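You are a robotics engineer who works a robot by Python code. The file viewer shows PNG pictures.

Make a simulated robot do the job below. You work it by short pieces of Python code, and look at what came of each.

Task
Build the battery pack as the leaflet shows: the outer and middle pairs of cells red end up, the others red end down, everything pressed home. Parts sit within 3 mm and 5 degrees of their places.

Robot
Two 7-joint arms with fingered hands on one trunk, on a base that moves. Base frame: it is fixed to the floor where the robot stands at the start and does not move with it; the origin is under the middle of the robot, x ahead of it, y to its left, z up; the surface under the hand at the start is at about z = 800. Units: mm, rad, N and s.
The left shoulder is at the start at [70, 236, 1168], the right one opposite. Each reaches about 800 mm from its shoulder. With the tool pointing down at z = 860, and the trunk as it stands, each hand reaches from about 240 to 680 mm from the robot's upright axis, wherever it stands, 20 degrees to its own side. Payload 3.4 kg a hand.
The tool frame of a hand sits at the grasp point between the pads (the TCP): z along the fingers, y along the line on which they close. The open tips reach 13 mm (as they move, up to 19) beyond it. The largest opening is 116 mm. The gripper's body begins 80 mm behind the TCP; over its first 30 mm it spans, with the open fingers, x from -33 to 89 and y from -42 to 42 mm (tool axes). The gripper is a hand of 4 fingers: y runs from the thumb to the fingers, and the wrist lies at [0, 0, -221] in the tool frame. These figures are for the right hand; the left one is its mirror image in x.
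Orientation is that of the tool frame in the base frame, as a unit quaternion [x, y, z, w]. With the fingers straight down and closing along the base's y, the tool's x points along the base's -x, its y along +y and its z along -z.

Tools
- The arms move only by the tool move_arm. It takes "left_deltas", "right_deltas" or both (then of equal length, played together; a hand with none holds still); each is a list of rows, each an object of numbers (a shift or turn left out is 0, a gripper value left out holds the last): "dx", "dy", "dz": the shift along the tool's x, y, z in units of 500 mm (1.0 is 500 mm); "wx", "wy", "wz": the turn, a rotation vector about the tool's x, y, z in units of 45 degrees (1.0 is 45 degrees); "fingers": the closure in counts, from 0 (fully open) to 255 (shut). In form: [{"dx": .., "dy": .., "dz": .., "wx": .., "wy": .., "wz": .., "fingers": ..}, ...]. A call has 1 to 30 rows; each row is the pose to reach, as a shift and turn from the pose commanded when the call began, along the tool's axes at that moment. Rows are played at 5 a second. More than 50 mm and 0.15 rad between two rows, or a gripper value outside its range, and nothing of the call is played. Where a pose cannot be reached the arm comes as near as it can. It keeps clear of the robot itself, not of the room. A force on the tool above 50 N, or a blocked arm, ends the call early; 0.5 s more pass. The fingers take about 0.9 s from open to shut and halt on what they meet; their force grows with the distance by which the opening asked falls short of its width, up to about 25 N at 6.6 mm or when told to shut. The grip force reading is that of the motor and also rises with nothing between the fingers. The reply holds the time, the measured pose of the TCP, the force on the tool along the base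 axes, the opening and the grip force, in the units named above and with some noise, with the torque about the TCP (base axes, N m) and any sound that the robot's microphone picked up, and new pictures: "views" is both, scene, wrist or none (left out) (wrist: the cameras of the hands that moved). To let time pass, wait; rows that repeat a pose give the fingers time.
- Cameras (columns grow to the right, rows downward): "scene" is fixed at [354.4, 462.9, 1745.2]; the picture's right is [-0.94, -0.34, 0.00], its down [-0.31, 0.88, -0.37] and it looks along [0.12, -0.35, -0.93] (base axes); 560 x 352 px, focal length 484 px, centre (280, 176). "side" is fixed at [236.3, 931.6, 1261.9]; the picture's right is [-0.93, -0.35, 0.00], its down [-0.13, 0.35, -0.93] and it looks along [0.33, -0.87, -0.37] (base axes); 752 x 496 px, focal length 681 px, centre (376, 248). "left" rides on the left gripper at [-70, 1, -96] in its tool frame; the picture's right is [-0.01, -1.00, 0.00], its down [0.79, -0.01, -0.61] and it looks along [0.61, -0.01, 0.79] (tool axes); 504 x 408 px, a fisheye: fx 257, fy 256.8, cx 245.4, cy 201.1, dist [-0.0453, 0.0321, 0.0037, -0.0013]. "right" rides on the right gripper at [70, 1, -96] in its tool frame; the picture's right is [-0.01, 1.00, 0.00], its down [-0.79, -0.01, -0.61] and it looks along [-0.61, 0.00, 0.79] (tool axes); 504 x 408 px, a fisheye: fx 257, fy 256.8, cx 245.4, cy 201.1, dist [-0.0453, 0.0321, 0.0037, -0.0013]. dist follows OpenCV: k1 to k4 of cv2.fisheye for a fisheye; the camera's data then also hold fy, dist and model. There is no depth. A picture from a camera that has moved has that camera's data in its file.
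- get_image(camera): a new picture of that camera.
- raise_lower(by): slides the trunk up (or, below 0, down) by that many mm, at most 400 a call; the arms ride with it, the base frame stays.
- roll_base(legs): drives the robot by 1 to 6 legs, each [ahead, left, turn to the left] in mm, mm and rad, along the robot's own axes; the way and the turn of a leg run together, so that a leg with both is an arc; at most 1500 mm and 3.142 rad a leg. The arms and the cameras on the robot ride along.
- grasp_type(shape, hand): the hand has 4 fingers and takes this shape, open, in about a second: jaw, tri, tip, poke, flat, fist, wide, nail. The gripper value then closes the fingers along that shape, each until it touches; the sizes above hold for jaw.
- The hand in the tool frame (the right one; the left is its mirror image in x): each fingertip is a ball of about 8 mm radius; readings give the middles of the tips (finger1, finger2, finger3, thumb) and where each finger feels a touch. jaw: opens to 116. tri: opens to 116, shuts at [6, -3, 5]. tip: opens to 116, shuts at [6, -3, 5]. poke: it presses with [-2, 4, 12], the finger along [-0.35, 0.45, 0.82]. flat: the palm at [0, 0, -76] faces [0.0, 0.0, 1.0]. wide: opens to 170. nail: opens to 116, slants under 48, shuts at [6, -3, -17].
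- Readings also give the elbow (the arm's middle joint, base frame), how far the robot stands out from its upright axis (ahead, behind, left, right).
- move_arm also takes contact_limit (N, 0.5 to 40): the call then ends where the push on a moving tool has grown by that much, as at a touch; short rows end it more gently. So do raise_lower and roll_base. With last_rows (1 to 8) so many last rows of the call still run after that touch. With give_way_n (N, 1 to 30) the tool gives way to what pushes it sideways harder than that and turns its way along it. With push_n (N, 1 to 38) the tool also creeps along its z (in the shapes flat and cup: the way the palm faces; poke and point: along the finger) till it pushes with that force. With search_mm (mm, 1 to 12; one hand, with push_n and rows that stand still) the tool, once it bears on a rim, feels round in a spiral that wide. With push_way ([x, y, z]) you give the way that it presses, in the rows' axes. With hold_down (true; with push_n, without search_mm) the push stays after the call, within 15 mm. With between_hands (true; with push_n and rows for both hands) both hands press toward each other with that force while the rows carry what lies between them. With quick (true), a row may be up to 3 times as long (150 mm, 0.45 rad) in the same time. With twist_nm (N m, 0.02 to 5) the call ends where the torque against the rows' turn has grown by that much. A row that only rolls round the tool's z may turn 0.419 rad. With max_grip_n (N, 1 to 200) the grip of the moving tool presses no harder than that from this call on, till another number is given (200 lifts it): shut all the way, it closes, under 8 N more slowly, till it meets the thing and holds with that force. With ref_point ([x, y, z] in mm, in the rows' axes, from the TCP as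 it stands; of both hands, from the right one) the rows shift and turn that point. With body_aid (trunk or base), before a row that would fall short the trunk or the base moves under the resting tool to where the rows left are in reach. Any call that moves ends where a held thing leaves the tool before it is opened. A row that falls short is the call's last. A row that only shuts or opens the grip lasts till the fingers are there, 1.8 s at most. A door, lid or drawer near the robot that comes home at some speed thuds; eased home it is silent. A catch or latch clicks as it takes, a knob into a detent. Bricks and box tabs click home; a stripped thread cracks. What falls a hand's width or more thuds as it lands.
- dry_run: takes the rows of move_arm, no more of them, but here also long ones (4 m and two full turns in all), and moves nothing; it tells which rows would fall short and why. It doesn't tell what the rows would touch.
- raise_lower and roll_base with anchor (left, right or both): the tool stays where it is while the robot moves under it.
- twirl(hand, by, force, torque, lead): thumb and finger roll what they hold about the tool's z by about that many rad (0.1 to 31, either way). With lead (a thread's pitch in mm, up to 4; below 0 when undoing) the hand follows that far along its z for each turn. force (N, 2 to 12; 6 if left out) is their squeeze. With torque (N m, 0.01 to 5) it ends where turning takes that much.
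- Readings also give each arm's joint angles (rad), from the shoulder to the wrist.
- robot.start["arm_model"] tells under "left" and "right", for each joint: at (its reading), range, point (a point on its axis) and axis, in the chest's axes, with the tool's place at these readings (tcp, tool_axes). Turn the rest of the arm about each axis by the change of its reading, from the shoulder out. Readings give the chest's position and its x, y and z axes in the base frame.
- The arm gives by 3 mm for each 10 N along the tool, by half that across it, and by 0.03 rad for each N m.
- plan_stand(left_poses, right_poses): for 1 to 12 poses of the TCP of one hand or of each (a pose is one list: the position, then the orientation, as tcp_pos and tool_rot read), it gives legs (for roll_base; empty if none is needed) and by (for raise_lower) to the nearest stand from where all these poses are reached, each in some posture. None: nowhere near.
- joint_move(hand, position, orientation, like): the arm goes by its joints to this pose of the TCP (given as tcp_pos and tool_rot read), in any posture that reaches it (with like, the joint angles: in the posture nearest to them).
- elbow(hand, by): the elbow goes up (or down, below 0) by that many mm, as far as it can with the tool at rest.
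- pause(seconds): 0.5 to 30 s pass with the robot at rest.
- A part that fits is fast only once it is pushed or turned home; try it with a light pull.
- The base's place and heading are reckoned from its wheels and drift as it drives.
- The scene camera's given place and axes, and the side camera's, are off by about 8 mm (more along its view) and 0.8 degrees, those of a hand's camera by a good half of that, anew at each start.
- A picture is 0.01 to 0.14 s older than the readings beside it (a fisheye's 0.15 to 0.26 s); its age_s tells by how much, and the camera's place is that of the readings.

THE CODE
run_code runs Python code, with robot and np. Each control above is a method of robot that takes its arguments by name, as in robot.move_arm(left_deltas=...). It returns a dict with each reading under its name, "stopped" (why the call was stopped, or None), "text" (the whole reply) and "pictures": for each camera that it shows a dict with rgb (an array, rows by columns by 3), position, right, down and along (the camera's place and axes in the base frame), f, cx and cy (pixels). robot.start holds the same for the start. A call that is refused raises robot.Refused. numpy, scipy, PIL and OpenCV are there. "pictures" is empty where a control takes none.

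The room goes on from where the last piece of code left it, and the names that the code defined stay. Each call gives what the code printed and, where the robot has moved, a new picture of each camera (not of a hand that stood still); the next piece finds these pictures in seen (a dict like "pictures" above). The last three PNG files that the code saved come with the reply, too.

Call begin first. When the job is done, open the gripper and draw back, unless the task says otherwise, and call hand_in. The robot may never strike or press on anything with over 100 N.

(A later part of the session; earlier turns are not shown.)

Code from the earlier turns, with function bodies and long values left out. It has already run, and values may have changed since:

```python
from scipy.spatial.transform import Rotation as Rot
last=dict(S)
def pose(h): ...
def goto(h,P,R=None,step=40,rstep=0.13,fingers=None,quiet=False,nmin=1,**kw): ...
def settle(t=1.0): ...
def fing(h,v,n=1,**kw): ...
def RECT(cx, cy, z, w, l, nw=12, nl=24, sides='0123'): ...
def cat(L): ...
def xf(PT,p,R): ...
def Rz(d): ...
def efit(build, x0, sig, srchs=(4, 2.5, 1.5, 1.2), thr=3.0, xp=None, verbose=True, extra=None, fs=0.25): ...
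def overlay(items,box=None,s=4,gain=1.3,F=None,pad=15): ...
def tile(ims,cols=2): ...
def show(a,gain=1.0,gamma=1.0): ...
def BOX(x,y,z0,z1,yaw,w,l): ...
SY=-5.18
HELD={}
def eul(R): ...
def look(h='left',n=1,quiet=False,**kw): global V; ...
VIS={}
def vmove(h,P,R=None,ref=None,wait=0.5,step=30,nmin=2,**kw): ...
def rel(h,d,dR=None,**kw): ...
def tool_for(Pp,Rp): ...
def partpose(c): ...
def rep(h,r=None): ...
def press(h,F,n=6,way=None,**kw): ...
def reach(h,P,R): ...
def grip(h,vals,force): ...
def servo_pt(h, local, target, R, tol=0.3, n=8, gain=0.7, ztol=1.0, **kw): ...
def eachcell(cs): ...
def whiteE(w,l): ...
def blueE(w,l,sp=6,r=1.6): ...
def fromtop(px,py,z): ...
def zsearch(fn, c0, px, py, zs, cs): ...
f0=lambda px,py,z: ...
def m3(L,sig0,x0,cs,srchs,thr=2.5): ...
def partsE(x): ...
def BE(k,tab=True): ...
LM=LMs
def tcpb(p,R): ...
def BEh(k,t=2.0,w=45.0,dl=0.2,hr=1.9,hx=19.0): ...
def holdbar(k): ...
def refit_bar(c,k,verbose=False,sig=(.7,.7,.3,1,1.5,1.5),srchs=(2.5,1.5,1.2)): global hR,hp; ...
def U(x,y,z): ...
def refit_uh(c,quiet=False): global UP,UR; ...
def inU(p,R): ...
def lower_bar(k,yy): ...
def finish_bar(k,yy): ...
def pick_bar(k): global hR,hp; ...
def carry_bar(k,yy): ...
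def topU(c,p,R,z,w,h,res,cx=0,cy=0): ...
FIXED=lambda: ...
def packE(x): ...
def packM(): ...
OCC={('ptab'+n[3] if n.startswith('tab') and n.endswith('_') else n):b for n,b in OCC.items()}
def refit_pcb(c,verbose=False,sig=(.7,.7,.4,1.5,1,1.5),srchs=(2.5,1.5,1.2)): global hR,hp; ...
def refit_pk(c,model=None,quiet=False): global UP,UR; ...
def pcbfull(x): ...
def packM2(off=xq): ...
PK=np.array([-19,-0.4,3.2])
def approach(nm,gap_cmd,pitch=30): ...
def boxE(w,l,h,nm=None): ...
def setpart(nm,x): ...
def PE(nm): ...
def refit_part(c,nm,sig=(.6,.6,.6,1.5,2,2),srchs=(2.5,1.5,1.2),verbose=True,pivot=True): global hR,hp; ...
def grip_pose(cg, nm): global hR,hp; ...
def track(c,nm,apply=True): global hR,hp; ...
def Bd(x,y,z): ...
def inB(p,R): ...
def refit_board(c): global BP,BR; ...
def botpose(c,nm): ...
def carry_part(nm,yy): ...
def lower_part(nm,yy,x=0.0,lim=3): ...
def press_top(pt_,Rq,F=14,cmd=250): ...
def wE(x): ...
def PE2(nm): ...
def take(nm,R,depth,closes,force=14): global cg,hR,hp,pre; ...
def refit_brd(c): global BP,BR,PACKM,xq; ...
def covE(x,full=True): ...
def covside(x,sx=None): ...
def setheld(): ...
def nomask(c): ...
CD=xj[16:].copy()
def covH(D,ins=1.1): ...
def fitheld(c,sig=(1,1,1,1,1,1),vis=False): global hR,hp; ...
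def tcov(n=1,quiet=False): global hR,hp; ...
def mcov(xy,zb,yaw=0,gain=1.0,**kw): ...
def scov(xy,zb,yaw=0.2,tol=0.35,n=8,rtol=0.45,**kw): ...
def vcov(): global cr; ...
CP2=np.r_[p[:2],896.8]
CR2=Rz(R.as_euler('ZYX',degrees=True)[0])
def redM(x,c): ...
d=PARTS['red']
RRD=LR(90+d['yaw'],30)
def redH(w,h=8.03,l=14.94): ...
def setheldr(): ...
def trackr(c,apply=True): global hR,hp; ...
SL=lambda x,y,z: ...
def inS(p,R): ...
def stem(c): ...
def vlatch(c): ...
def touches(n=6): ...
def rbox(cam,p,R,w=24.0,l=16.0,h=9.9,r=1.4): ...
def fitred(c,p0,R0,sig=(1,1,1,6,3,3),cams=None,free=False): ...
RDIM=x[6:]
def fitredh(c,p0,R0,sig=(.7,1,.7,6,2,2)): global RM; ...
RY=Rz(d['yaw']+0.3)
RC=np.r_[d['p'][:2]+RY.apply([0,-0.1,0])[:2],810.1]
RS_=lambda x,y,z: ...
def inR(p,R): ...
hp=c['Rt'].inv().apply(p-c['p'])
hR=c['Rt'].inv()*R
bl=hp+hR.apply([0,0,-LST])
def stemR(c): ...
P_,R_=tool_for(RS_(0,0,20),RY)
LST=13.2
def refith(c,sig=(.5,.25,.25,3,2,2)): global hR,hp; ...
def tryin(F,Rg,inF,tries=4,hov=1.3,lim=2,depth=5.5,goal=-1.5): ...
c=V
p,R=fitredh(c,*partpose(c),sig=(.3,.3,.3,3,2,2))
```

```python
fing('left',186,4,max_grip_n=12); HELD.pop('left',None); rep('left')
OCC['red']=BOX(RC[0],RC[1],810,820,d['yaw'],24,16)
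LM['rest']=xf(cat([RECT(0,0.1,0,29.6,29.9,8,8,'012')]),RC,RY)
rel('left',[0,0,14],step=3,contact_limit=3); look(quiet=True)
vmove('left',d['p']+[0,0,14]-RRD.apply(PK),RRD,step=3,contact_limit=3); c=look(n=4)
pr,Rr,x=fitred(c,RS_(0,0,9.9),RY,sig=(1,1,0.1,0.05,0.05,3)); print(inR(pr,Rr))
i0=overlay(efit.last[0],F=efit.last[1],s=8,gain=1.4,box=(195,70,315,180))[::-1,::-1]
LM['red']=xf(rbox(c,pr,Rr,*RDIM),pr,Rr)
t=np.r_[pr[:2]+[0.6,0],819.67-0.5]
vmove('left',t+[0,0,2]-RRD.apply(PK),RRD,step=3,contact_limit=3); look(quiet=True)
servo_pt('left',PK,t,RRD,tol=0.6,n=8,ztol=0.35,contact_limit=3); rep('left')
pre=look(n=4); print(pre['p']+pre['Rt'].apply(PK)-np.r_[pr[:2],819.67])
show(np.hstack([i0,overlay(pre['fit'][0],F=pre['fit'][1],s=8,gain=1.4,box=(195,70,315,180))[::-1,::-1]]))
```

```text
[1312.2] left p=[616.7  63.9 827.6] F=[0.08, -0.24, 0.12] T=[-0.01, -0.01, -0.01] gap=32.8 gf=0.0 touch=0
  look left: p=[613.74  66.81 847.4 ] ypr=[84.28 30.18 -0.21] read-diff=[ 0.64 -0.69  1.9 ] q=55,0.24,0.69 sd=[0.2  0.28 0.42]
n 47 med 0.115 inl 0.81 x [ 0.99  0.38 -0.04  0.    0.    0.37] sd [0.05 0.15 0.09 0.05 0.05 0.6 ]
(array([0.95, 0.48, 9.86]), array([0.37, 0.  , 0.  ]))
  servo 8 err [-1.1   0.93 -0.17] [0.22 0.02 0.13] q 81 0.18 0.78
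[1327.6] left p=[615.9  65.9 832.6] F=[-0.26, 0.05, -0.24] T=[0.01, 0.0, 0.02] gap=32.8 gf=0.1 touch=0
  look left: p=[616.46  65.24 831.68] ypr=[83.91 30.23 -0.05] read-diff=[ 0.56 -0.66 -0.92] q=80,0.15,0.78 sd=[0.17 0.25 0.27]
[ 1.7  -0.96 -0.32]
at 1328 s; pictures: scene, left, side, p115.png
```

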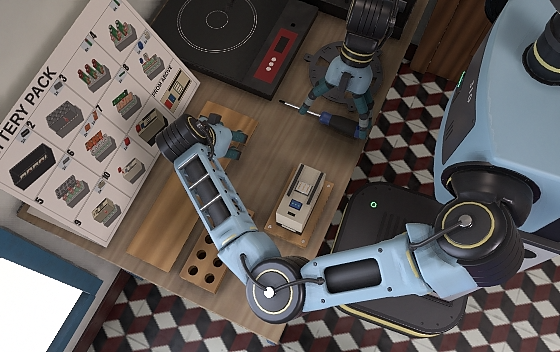

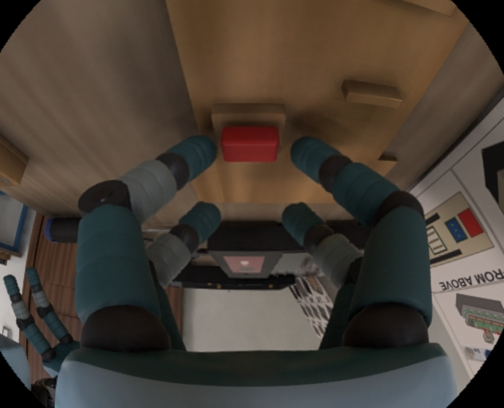

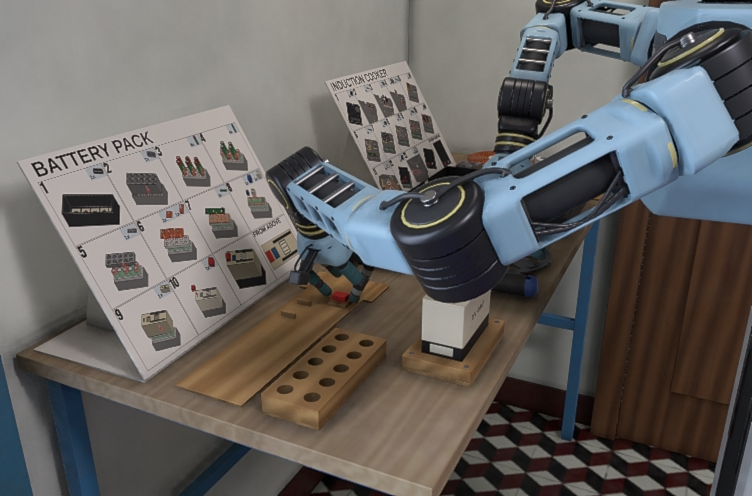

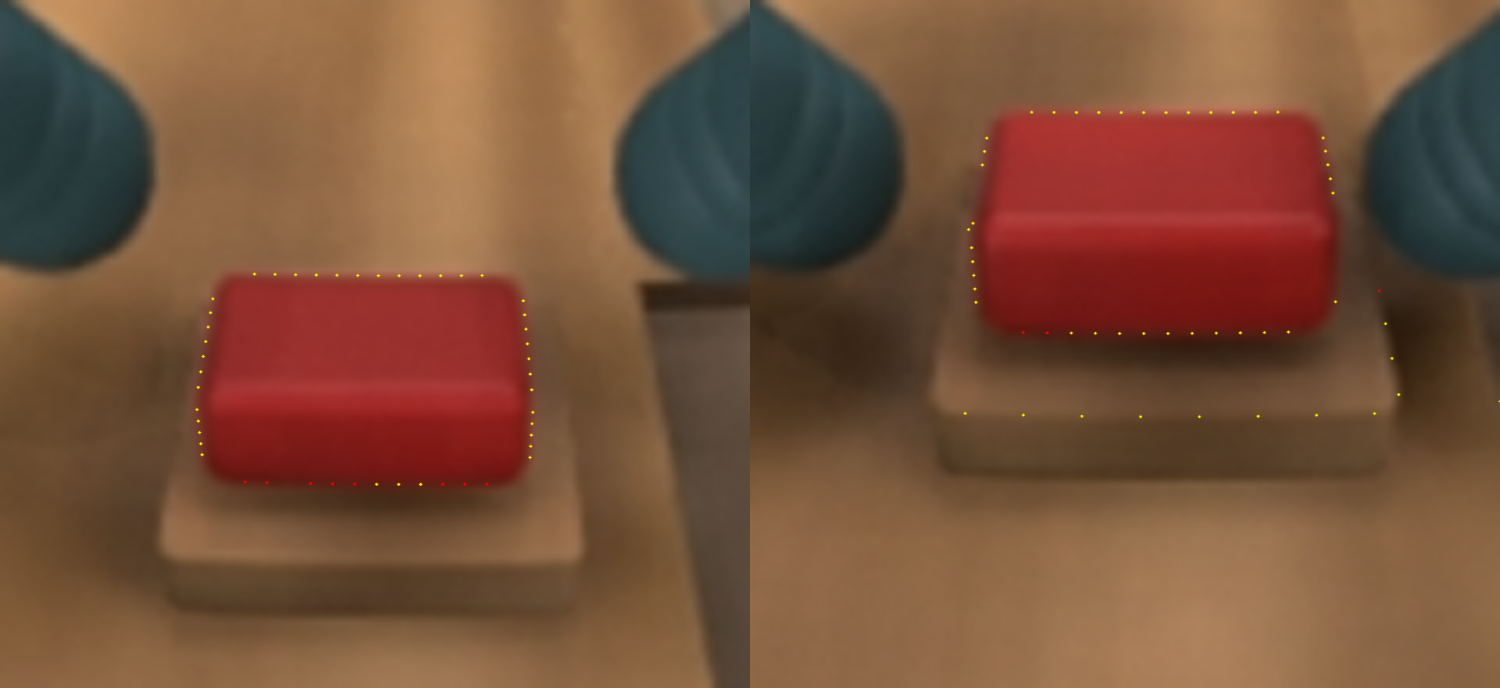

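```python
t=np.r_[pr[:2]+[0.2,0],819.67-0.45]
for k in range(3):
    e=servo_pt('left',PK,t,RRD,tol=0.6,n=6,ztol=0.35,gain=0.55,contact_limit=3)
    if np.hypot(*e[:2])<0.6 and abs(e[2])<0.35: break
pre=look(n=4); print(pre['p']+pre['Rt'].apply(PK)-np.r_[pr[:2],819.67])
LM.pop('red')
grip('left',[196,202,206,210,214,220,230,240,240],12); print(last['left_fingertips'],last['left_touch'])
settle(0.5); cg=look(n=4)
p,R=fitredh(cg,pr,Rr,sig=(1,0.6,0.05,0.05,0.05,2)); print(inR(p,R))
i0=overlay(efit.last[0],F=efit.last[1],s=8,gain=1.4,box=(205,90,300,180))[::-1,::-1]
hp=cg['Rt'].inv().apply(p-cg['p']); hR=cg['Rt'].inv()*R; setheldr(); OCC.pop('red',None); print(hp)
r=rel('left',[0,0,8],step=1.3,contact_limit=4); rep('left')
r=rel('left',[0,0,12],step=4); rep('left')
c=look(n=4); p,R=fitredh(c,*partpose(c),sig=(.5,.25,.25,3,2,2)); print(inR(p,R),inR(*partpose(c)))
show(np.hstack([i0,overlay(efit.last[0],F=efit.last[1],s=8,gain=1.4,box=(205,90,300,180))[::-1,::-1]]))
```

```text
servo 2 err [-0.17 -0.17  0.06] [0.19 0.   0.1 ] q 92 0.19 0.74
  look left: p=[615.13  66.37 831.46] ypr=[83.94 30.18 -0.01] read-diff=[-0.67 -0.43  1.06] q=91,0.21,0.74 sd=[0.16 0.24 0.27]
[ 0.36  0.18 -0.52]
[1332.6] left p=[615.5  66.8 830.5] F=[-0.87, 0.01, 0.06] T=[-0.02, -0.01, 0.03] gap=20.5 gf=11.6 touch=4
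[[-18.3, 16.7, 3.3], [18.9, 5.4, -0.3], [18.4, -5.9, 0.1], [-18.8, -18.1, 3.8]] [[-18.8, 11.0, 3.5], None, None, [-18.9, -12.4, 4.0]]
  look left: p=[614.68  67.23 830.58] ypr=[83.98 30.17  0.19] read-diff=[-0.82  0.43  0.08] q=39,0.21,0.79 sd=[0.17 0.27 0.44]
n 28 med 0.131 inl 0.68 x [ 0.36  1.43 -0.02  0.    0.    0.42] sd [0.16 0.11 0.05 0.05 0.05 0.84]
(array([1.17, 1.94, 9.84]), array([0.79, 0.  , 0.  ]))
[-18.52  -0.82   1.53]
[1335.3] left p=[615.   65.9 838.2] F=[-0.53, 0.2, -0.19] T=[0.01, -0.01, -0.01] gap=20.2 gf=11.7 touch=4
[1337.0] left p=[614.2  67.  849.7] F=[-0.12, -0.2, -0.19] T=[0.03, 0.04, 0.01] gap=20.2 gf=12.0 touch=4
  look left: p=[613.4   65.86 850.13] ypr=[83.59 30.24 -0.01] read-diff=[-0.8  -1.14  0.43] q=56,0.25,0.62 sd=[0.21 0.3  0.39]
n 29 med 0.174 inl 0.93 x [ 0.11  0.27 -0.38 -2.    1.59  0.67] sd [0.11 0.19 0.16 0.94 1.15 1.55]
(array([ 0.22,  0.71, 28.99]), array([ 1.16,  1.24, -2.2 ])) (array([ 0.14,  0.43, 29.38]), array([ 0.51, -0.17, -0.07]))
at 1337 s; pictures: scene, left, side, p116.png
```

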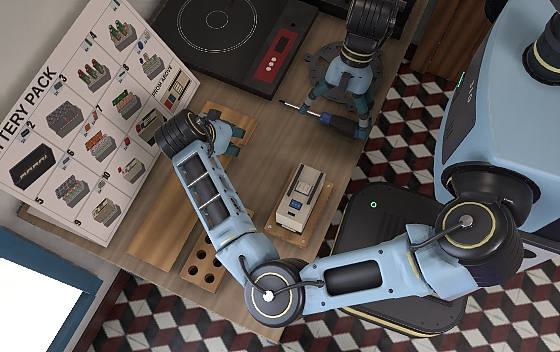

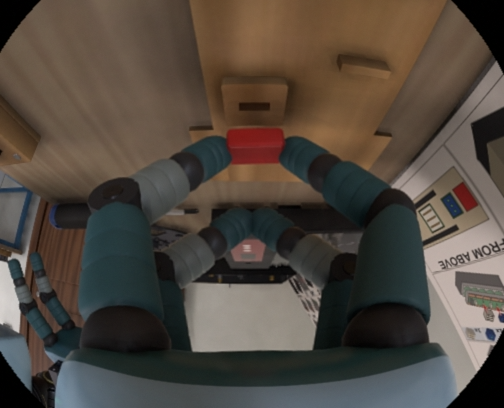

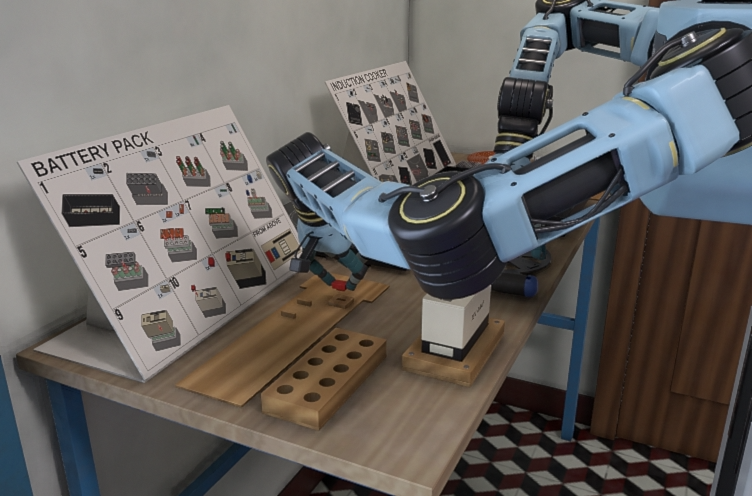

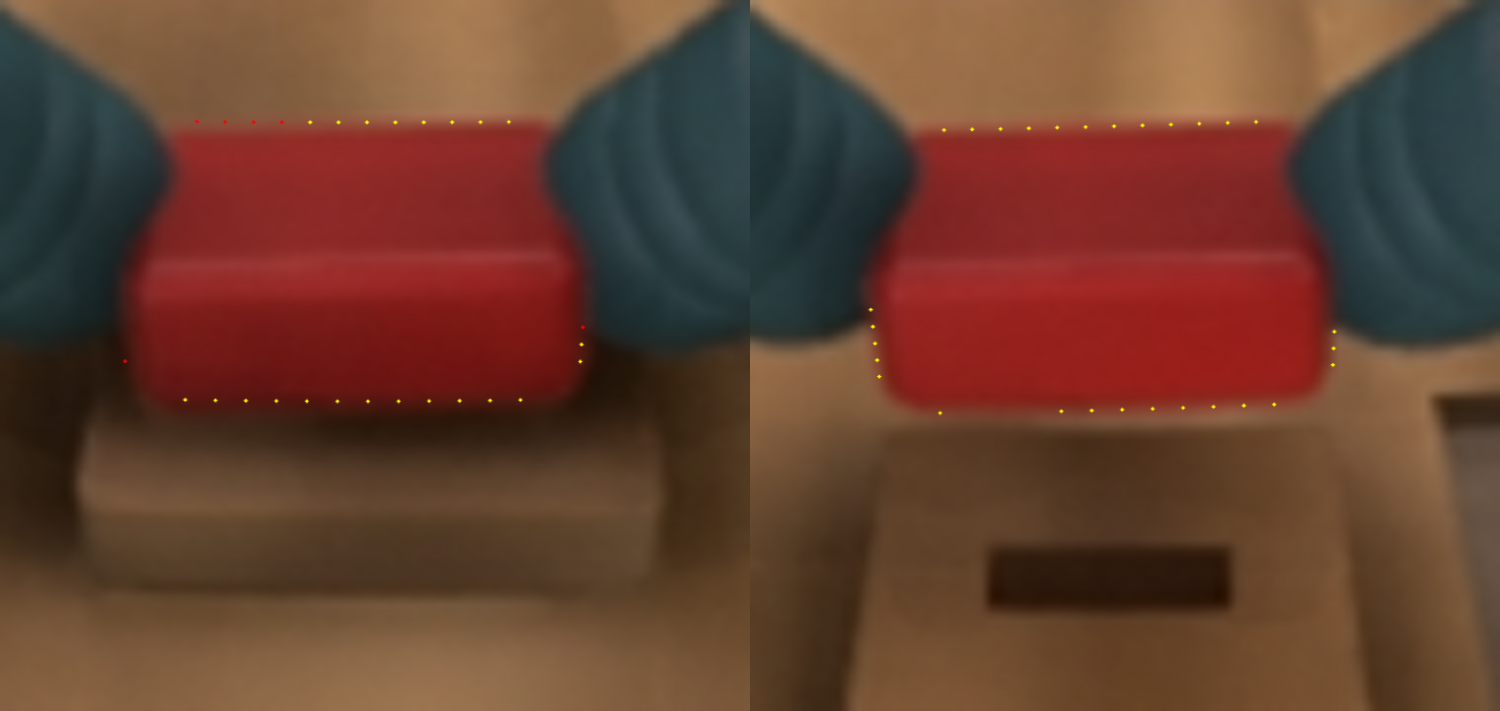

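```python
cg2=dict(pre); cg2['rgb']=cg['rgb']
p,R=fitredh(cg2,pr,Rr,sig=(1,0.5,0.25,2,2,2)); print(inR(p,R))
hp=pre['Rt'].inv().apply(p-pre['p']); hR=pre['Rt'].inv()*R; setheldr(); print(hp)
refith(c,sig=(.5,.2,.2,1.5,1.5,1.5)); print(hp,inR(*partpose(c)))
p,R=pose('left'); goto('left',[p[0],p[1]+12,890],R,step=12,quiet=True); goto('left',[p[0]-40,p[1]+30,965],R,step=20,quiet=True)
P_,R_=tool_for(SL(0,0,45),CR2); print(eul(R_))
goto('left',P_,R_,step=25,quiet=True); settle(0.5); c=look(n=3); refith(c,sig=(.4,.15,.15,1.5,1,1)); print(inS(*partpose(c)))
P_,R_=tool_for(SL(0,0,22),CR2); vmove('left',P_,R_,step=4,contact_limit=2); c=look(n=4); refith(c,sig=(.4,.15,.15,1.5,1,1)); print(hp,inS(*partpose(c)))
b=overlay(c['fit'][0]+[efit.last[0][0]],s=7,gain=1.3,box=(195,80,315,180))[::-1,::-1]
cr=look('right',n=10,use=FIXED(),quiet=True)
STEM=cat([RECT(0,0,-13.2,13,4,4,1,'3'),RECT(0,0,-9,24,16,4,1,'3'),RECT(0,0,0,24,16,4,1,'1')])
a=overlay([(cr,*xf(STEM,*partpose(c)))],s=12,gain=1.5,pad=20)[::-1,::-1]
show(tile([a,b]))
```

```text
n 30 med 0.148 inl 0.73 x [ 0.54 -0.39  0.06 -0.7   1.04 -0.23] sd [0.14 0.26 0.2  0.85 1.22 1.59]
(array([1.52, 0.14, 9.92]), array([ 0.13,  0.98, -0.79]))
[-18.08  -0.64   2.73]
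n 28 med 0.296 inl 0.64 x [ 0.24  0.21 -0.18 -1.01  0.93  0.47] sd [0.12 0.17 0.14 1.03 0.93 1.28]
[-18.38  -0.85   2.76] (array([ 0.17, -0.31, 28.38]), array([ 0.23,  1.81, -1.95]))
[82.7  28.24 -2.02]
  look left: p=[420.88 186.76 949.95] ypr=[82.38 28.78 -1.81] read-diff=[ 0.68  0.06 -0.65] q=227,0.13,0.88 sd=[0.12 0.16 0.16]
n 32 med 0.189 inl 0.94 x [ 0.07  0.13 -0.08 -2.15  0.15  0.03] sd [0.1  0.12 0.11 0.83 0.67 0.82]
(array([ 0.99,  1.52, 41.82]), array([-0.4 ,  0.13, -2.69]))
  look left: p=[420.23 185.81 930.47] ypr=[82.83 25.87 -1.81] read-diff=[ 1.63 -0.39 -0.23] q=201,0.12,0.92 sd=[0.16 0.15 0.15]
n 30 med 0.106 inl 0.90 x [ 0.01  0.02 -0.   -0.29 -0.02 -0.01] sd [0.11 0.12 0.11 0.76 0.69 0.82]
[-18.57  -0.91   2.76] (array([ 0.34,  1.1 , 23.11]), array([ 0.04, -0.01, -0.07]))
at 1345 s; pictures: scene, left, side, p117.png
```

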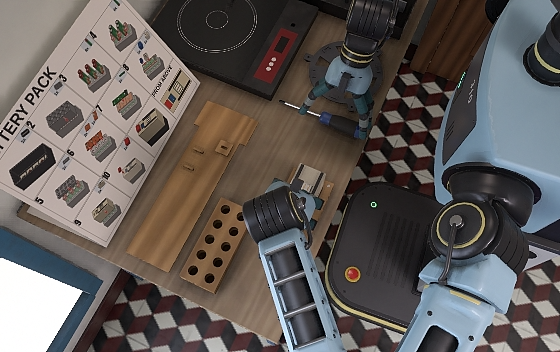

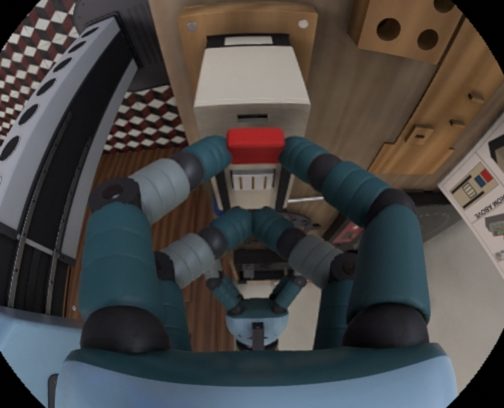

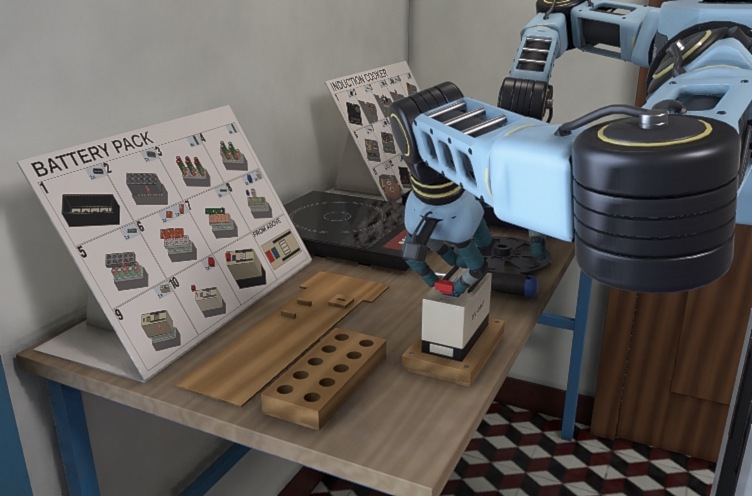

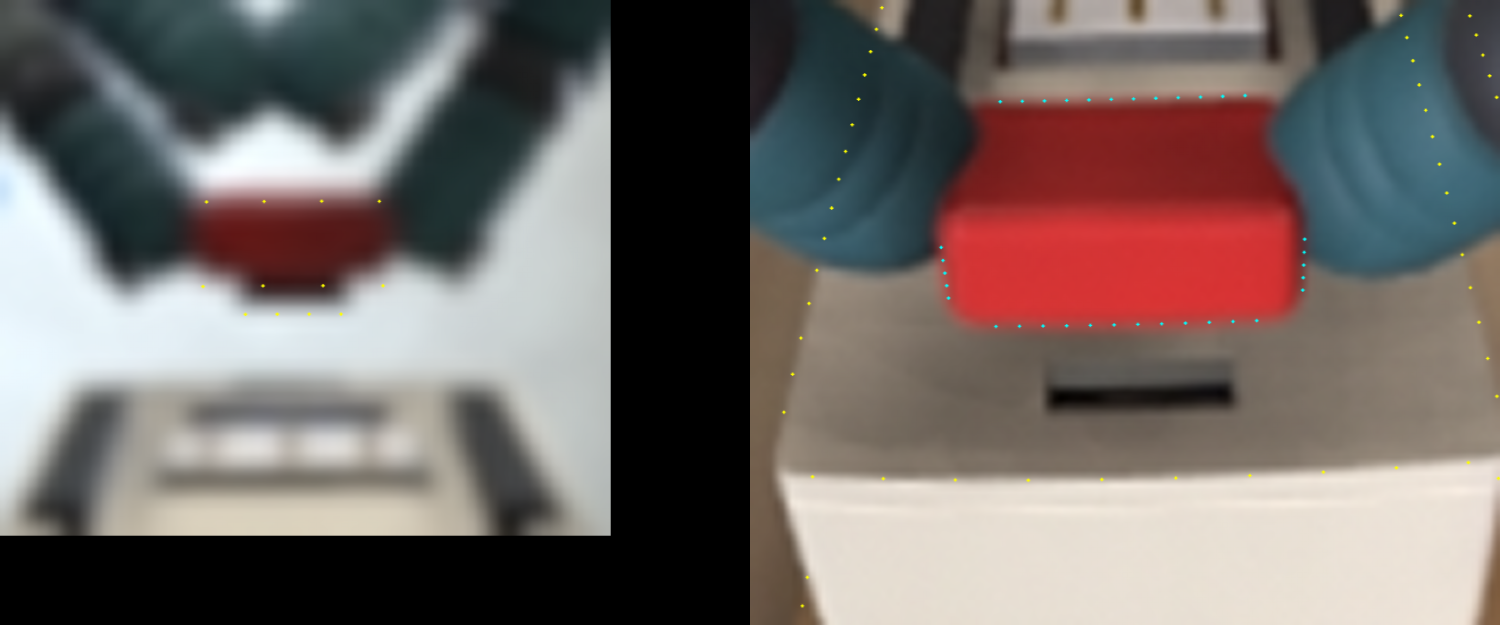

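```python
def fitredh2(c,p0,R0,sig):
    def b(x):
        p=p0+x[:3];R=R0*Rot.from_rotvec(np.radians(x[3:6]))
        P,T=rbox(c,p,R,RDIM[0]+x[6],RDIM[1]+x[7],RDIM[2]+x[7],RDIM[3]); k=np.r_[0:24,24:29,36:41]
        p=p+R.apply([0,0,x[7]/2])
        return [(dict(c,mask=None),*xf((P[k],T[k]),p,R))]
    x=efit(b,np.zeros(8),list(sig)+[.5,.5],(3,2,1.5,1.2),1.5)
    return p0+x[:3],R0*Rot.from_rotvec(np.radians(x[3:6]))
p,R=fitredh2(cg2,pr,Rr,(1,0.6,0.1,0.05,2,1)); print(inR(p,R))
hp=pre['Rt'].inv().apply(p-pre['p']); hR=pre['Rt'].inv()*R; setheldr(); print(hp)
def refith(c,sig=(.5,.15,.15,0.3,1.0,0.7)):
    global hp,hR
    p,R=fitredh2(c,*partpose(c),sig); hp=c['Rt'].inv().apply(p-c['p']); hR=c['Rt'].inv()*R; setheldr()
refith(c); print(hp,inS(*partpose(c)))
P_,R_=tool_for(SL(0,0,19),CR2); print(eul(R_)); vmove('left',P_,R_,step=3,contact_limit=2); c=look(n=3); print(inS(*partpose(c)))
ok=tryin(SL,CR2,inS,tries=1,hov=1.4,depth=4.5,goal=-1.0); print(ok)
c=V; b=overlay([(c,*xf(RECT(0,CD[8],0,CD[9],CD[10],6,3),CP2,CR2))],s=8,box=(200,95,305,180),gain=1.3)[::-1,::-1]
cr=look('right',n=10,use=FIXED(),quiet=True)
a=overlay([(cr,*xf(STEM,*partpose(c)))],s=12,gain=1.5,pad=20)[::-1,::-1]
show(tile([a,b]))
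```

```text
n 31 med 0.138 inl 0.74 x [ 0.55 -0.52  0.02 -0.    0.86 -0.04 -0.19  0.08] sd [0.12 0.16 0.1  0.05 0.9  0.94 0.19 0.08]
(array([1.55, 0.02, 9.88]), array([0.33, 0.86, 0.  ]))
[-18.    -0.66   2.82]
n 30 med 0.128 inl 0.97 x [ 0.19  0.12 -0.15  0.03  0.55  0.17  0.13  0.36] sd [0.11 0.12 0.1  0.3  0.59 0.64 0.2  0.08]
[-18.19  -0.83   2.9 ] (array([ 0.25,  0.71, 23.15]), array([-0.07, -0.29,  4.31]))
[82.96 30.18 -1.64]
  look left: p=[420.25 185.23 926.92] ypr=[82.79 30.3  -2.02] read-diff=[ 1.35 -0.17  0.32] q=186,0.13,0.94 sd=[0.16 0.14 0.14]
(array([ 0.31, -0.72, 18.47]), array([ 0.02, -0.33, -0.13]))
n 34 med 0.097 inl 1.00 x [ 0.47 -0.04  0.03 -0.02  0.11 -0.07 -0.74  0.26] sd [0.08 0.13 0.09 0.3  0.59 0.64 0.14 0.07]
  servo 7 err [ 0.31  0.14 -0.15] [0.16 0.22 0.04] q 204 0.14 0.92
 before (array([-0.29, -0.17,  1.55]), array([-0.04, -0.23, -0.13]))
[1357.4] left p=[417.5 186.  921.1] F=[0.1, 0.2, 0.5] T=[-0.02, 0.03, 0.0] gap=20.6 gf=11.4 touch=4
   >> stopped in row 7 (left hand): the force on the tool changed by as much as was asked; the commanded pose now lies on the row's line, as far along as the tool got
 after (array([-0.94,  0.1 ,  0.09]), array([-0.05, -0.22, -0.13])) [[-18.9, 11.7, 4.7], None, None, [-19.1, -13.4, 3.9]] 11.5
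False
at 1358 s; pictures: scene, left, side, p118.png
```

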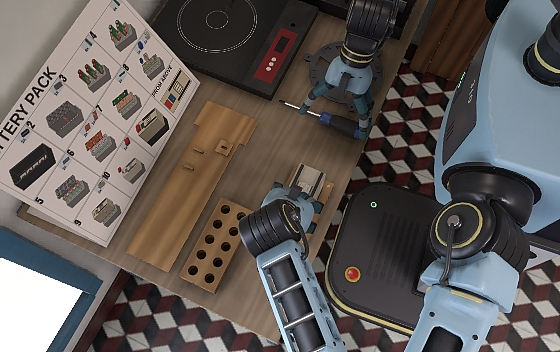

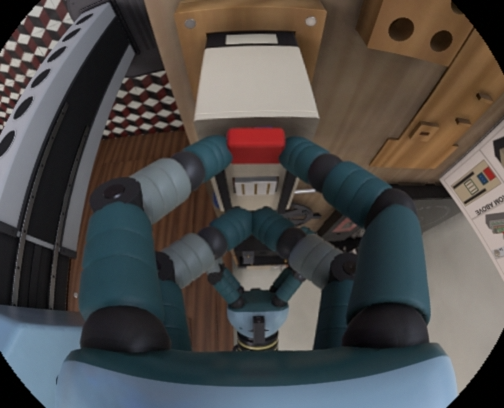

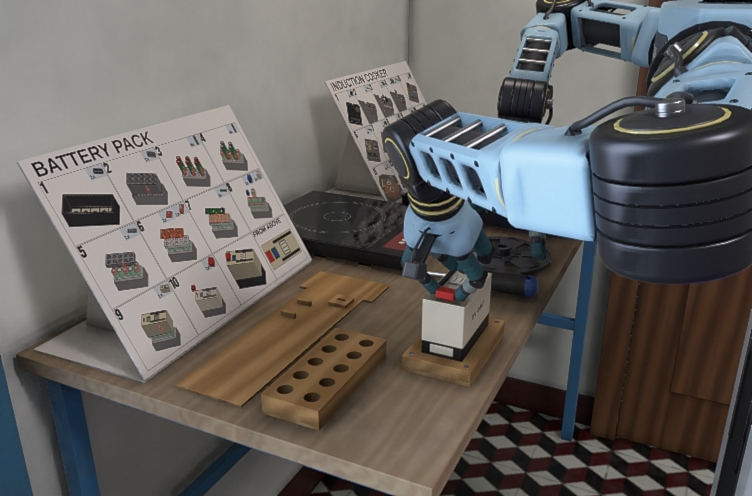

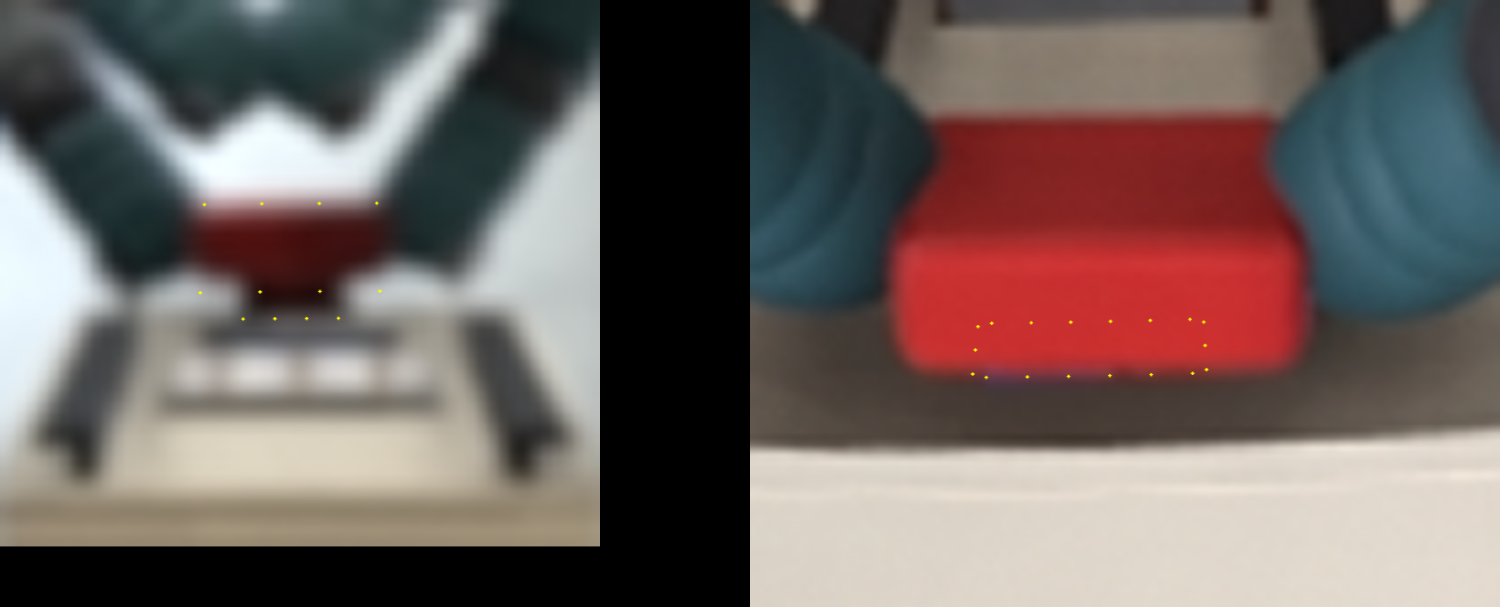

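```python
ok=tryin(SL,CR2,inS,tries=3,hov=1.2,depth=4.0,goal=-0.9); print(ok)
def vl():
    c=VIS['left']; b=overlay([(c,*xf(RECT(0,CD[8],0,CD[9],CD[10],6,3),CP2,CR2))],s=8,box=(200,95,305,180),gain=1.3)[::-1,::-1]
    cr=look('right',n=10,use=FIXED(),quiet=True)
    a=overlay([(cr,*xf(STEM,*partpose(c)))],s=12,gain=1.5,pad=20)[::-1,::-1]
    show(tile([a,b]))
vl()
```

```text
n 34 med 0.111 inl 0.94 x [ 0.1   0.01 -0.04 -0.   -0.23 -0.11 -0.65  0.28] sd [0.09 0.13 0.09 0.3  0.59 0.64 0.14 0.07]
  servo 10 err [ 0.41 -0.2   0.48] [-0.1  -0.26  0.14] q 196 0.13 0.91
 before (array([-0.42,  0.16,  0.72]), array([-0.14,  0.27,  0.08]))
[1373.2] left p=[418.7 185.8 921. ] F=[0.1, -0.7, 1.8] T=[-0.03, -0.02, -0.02] gap=20.3 gf=12.4 touch=4
   >> stopped in row 5 (left hand): the force on the tool changed by as much as was asked; the commanded pose now lies on the row's line, as far along as the tool got
 after (array([ 0.06,  0.89, -0.46]), array([-0.16,  0.3 ,  0.16])) [[-19.3, 10.3, 3.5], None, None, [-18.8, -13.9, 4.4]] 12.5
n 34 med 0.088 inl 1.00 x [ 0.43 -0.03  0.02 -0.02  0.19 -0.02 -0.64  0.25] sd [0.09 0.13 0.09 0.3  0.58 0.64 0.14 0.07]
  servo 4 err [-0.21 -0.2   0.29] [ 0.22  0.09 -0.26] q 204 0.14 0.93
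 before (array([0.19, 0.22, 0.91]), array([ 0.26, -0.11, -0.21]))
[1382.0] left p=[419.5 185.4 922.2] F=[-0.5, 0.1, 0.4] T=[0.01, -0.02, 0.01] gap=20.7 gf=11.5 touch=4
   >> stopped in row 6 (left hand): the force on the tool changed by as much as was asked; the commanded pose now lies on the row's line, as far along as the tool got
 after (array([-0.37,  0.51, -0.02]), array([ 0.28, -0.1 , -0.21])) [[-19.8, 10.2, 4.0], None, None, [-18.8, -13.8, 4.0]] 11.2
n 34 med 0.063 inl 0.97 x [ 0.27 -0.03  0.02 -0.02  0.04 -0.09 -0.91  0.24] sd [0.09 0.13 0.09 0.3  0.58 0.64 0.14 0.07]
  servo 4 err [-0.15 -0.27  0.3 ] [ 0.23  0.05 -0.19] q 204 0.14 0.88
 before (array([0.13, 0.28, 0.9 ]), array([ 0.19, -0.07, -0.23]))
[1390.7] left p=[419.  186.1 921.3] F=[-1.0, 0.0, 1.0] T=[-0.01, -0.02, -0.01] gap=20.7 gf=11.7 touch=4
   >> stopped in row 5 (left hand): the force on the tool changed by as much as was asked; the commanded pose now lies on the row's line, as far along as the tool got
 after (array([-0.2 ,  0.51, -0.07]), array([ 0.18, -0.05, -0.22])) [[-19.3, 10.3, 3.6], None, None, [-19.4, -14.1, 4.6]] 12.3
False
at 1391 s; pictures: scene, side, p119.png
```

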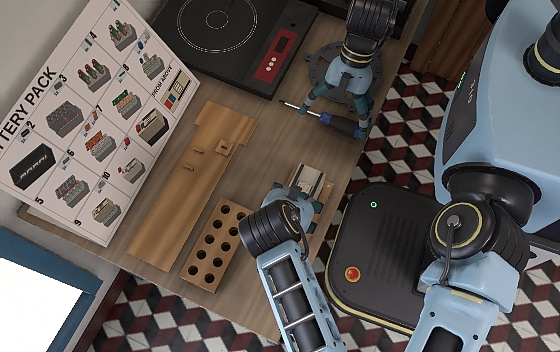

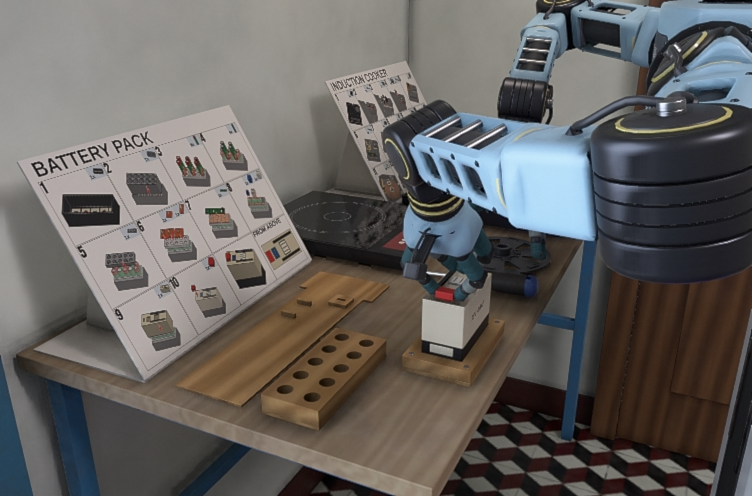

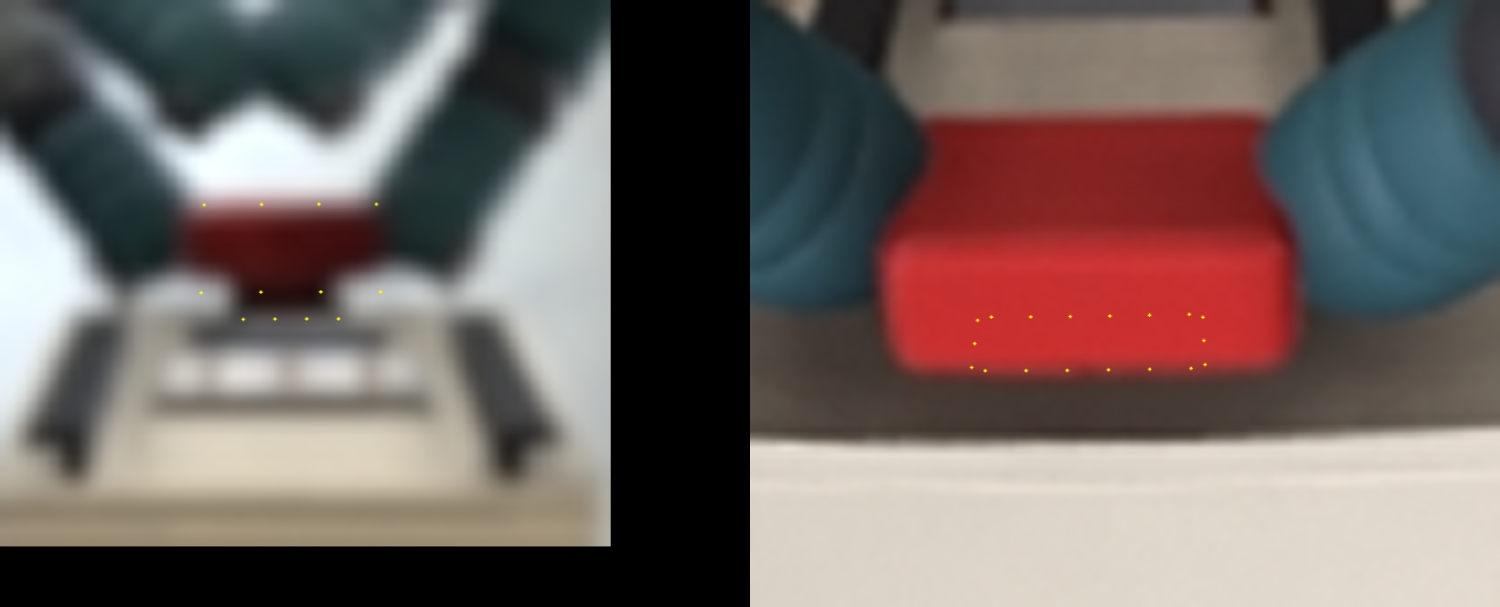

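```python
import io,contextlib
def stq(n=2):
    c=look(n=n,quiet=True)
    with contextlib.redirect_stdout(io.StringIO()): refith(c,sig=(.6,.1,.1,0.2,0.7,0.5))
    p,R=partpose(c); return inS(p+R.apply([0,0,-LST]),R)
def tryin2(aim,hov=1.1,depth=4.0,tol=0.4):
    s=stq()
    if s[0][2]<hov-0.5: rel('left',[0,0,hov+0.2-s[0][2]],step=0.8); s=stq()
    for i in range(10):
        e=np.r_[aim,hov]-s[0]
        if np.hypot(*e[:2])<tol and abs(e[2])<0.6: break
        rel('left',CR2.apply(e*[0.6,0.6,1 if abs(e[2])>0.4 else 0]),contact_limit=2); s=stq()
    print(' before',i,s)
    e=np.r_[aim,hov]-s[0]
    r=rel('left',CR2.apply([0.5*e[0],0.5*e[1],-depth]),step=0.6,contact_limit=2); s=stq(3); print(' after',s,last['left_touch'],last['left_finger_force'])
    return s[0][2]<-0.9
for k in range(3):
    ok=tryin2([0.1,-0.5])
    if ok: break
print(ok); vl()
```

```text
before 2 (array([-0.19, -0.34,  1.3 ]), array([-0.03, -0.15, -0.27]))
[1397.0] left p=[418.6 185.2 921.9] F=[0.6, -0.3, 0.0] T=[-0.03, 0.03, 0.0] gap=20.5 gf=11.8 touch=4
   >> stopped in row 7 (left hand): the force on the tool changed by as much as was asked; the commanded pose now lies on the row's line, as far along as the tool got
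 after (array([-0.25, -0.79, -0.65]), array([ 0.  ,  0.01, -0.26])) [[-19.2, 11.5, 3.5], None, None, [-19.0, -14.8, 4.3]] 12.1
 before 9 (array([ 0.43, -0.13,  0.58]), array([-0.47,  0.19, -0.29]))
[1413.2] left p=[418.8 185.8 920.2] F=[-0.1, 0.0, 1.6] T=[0.0, 0.02, 0.04] gap=20.5 gf=12.3 touch=4
   >> stopped in row 7 (left hand): the force on the tool changed by as much as was asked; the commanded pose now lies on the row's line, as far along as the tool got
 after (array([-0.06, -0.69, -1.04]), array([-0.5 ,  0.18, -0.27])) [[-19.4, 10.9, 6.9], None, None, [-18.6, -13.7, 3.9]] 11.7
True
at 1414 s; pictures: scene, side, p120.png
```

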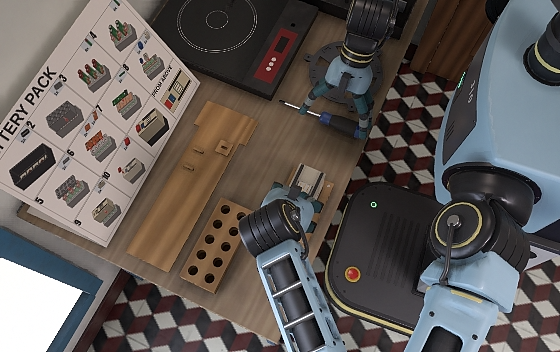

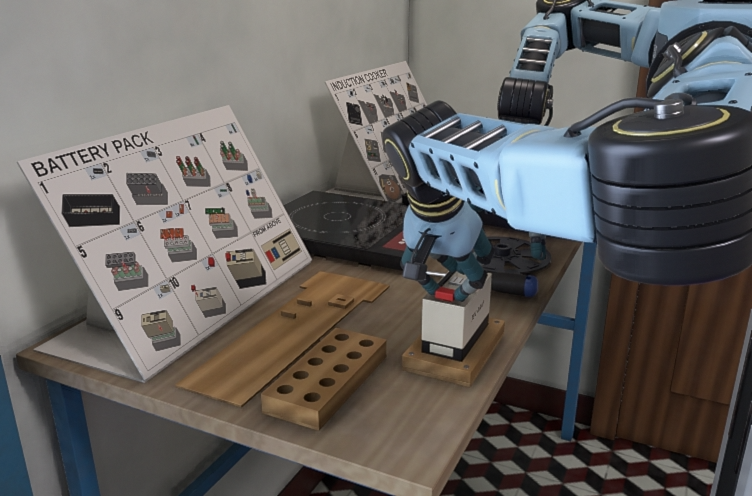

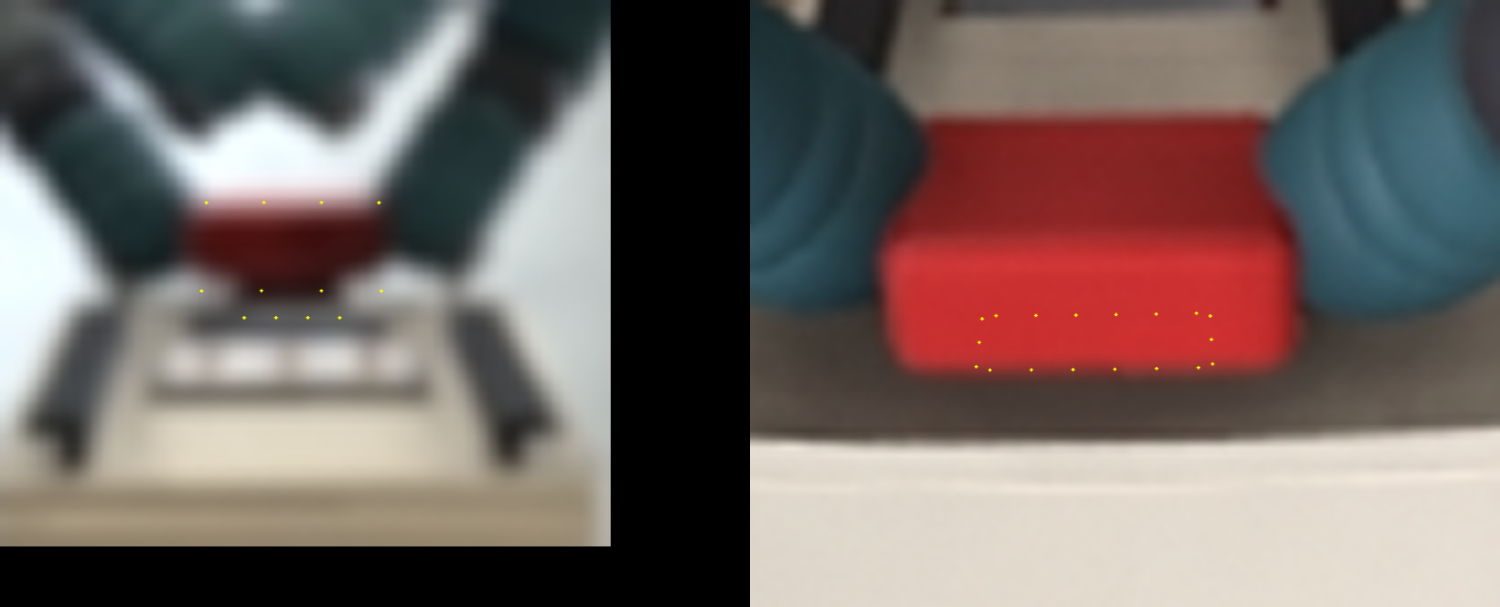

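```python
print(hp)
press('left',4,6,way=[0,0,-1]); print(touches(5)); s=stq(4); print(s,hp); vl()
```

```text
[-18.17  -1.86   2.95]
[1415.1] left p=[419.1 186.  920.1] F=[-0.33, -0.83, 3.26] T=[0.06, 0.08, -0.03] gap=20.5 gf=12.2 touch=4
(array([[-19.58,  12.02,   6.62],
       [-18.74, -13.94,   3.92]]), array([-0.32, -0.66,  4.67]))
(array([ 0.18, -0.45, -1.17]), array([-0.54,  0.25, -0.17])) [-18.18  -1.98   2.96]
at 1418 s; pictures: scene, side, p121.png
```

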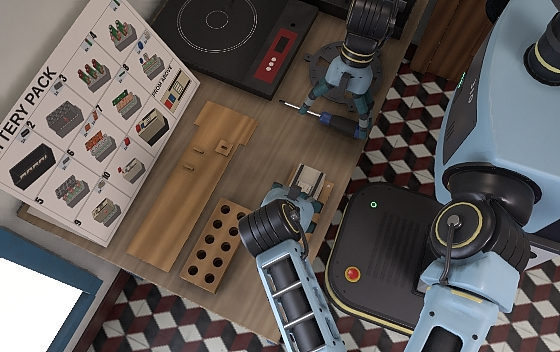

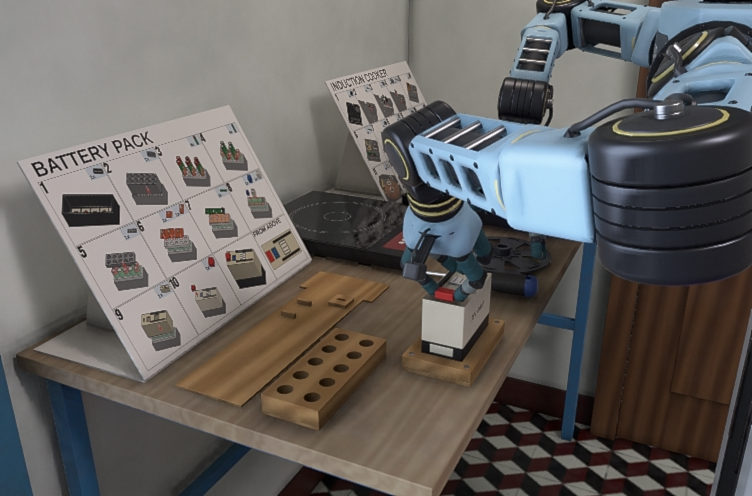

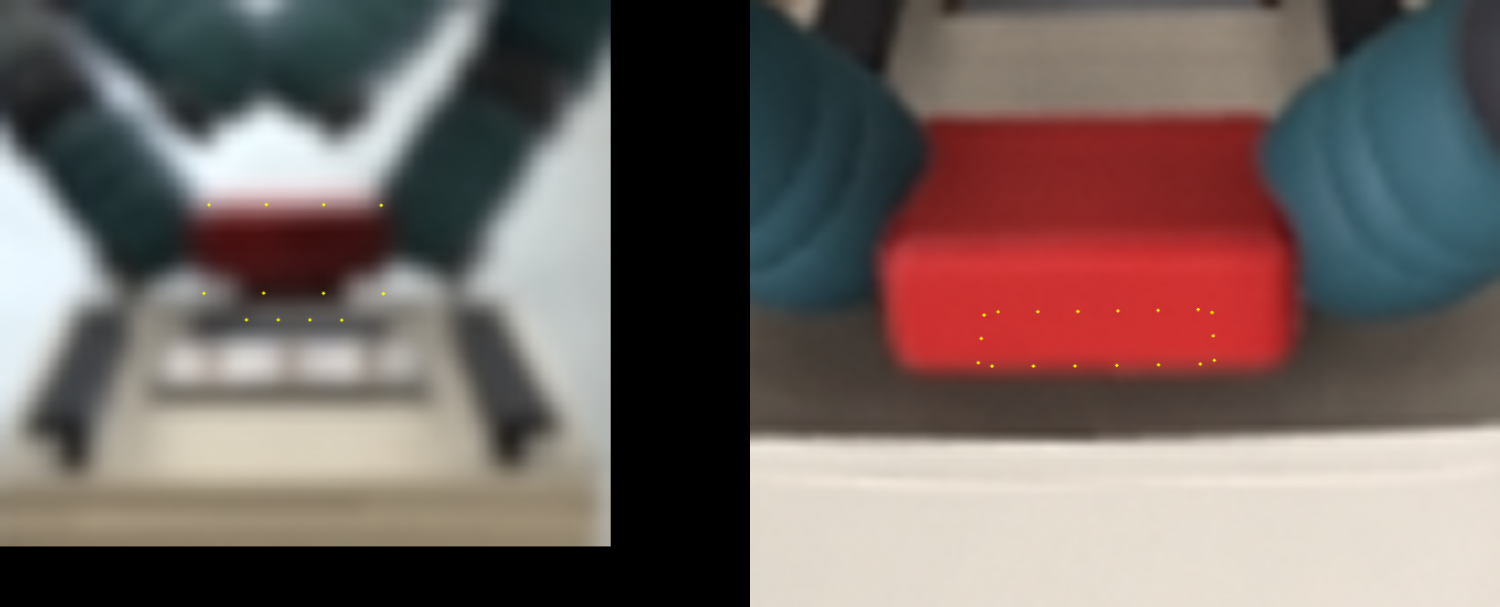

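```python
press('left',1.5,6,way=[0,0,-1]); print(stq(3))
fing('left',194,4); settle(0.5); rep('left'); HELD.pop('left',None)
OCC['red']=BOX(*SL(0,0,0)[:2],897,908,SY,25,18)
c=look(n=6)
p,R,x=fitred(c,SL(0,0,10),CR2,sig=(1,1,1.5,3,3,3)); print(inS(p,R))
b=overlay(efit.last[0],F=efit.last[1],s=8,gain=1.4,box=(200,90,305,180))[::-1,::-1]
cr=look('right',n=10,use=FIXED(),quiet=True)
a=overlay([(cr,*xf(STEM,p,R))],s=12,gain=1.5,pad=20)[::-1,::-1]
show(tile([a,b]))
```

```text
[1419.0] left p=[418.2 185.8 920.8] F=[-0.11, -0.16, 2.24] T=[0.02, 0.07, 0.02] gap=20.5 gf=11.9 touch=4
(array([ 0.12, -0.21, -0.91]), array([-0.61,  0.04, -0.29]))
[1421.1] left p=[418.5 185.9 920.8] F=[1.0, 0.24, 1.83] T=[0.04, -0.01, 0.01] gap=24.2 gf=0.1 touch=4
  look left: p=[419.67 186.05 920.67] ypr=[83.39 30.25 -1.77] read-diff=[ 1.17  0.15 -0.13] q=213,0.16,0.88 sd=[0.15 0.14 0.13]
n 39 med 0.134 inl 0.77 x [-0.33 -1.22  0.29 -1.56  3.31 -3.62] sd [0.08 0.41 0.33 1.22 0.86 0.94]
(array([-0.22, -1.24, 10.29]), array([-3.68,  3.09, -1.96]))
at 1421 s; pictures: scene, left, side, p122.png
```

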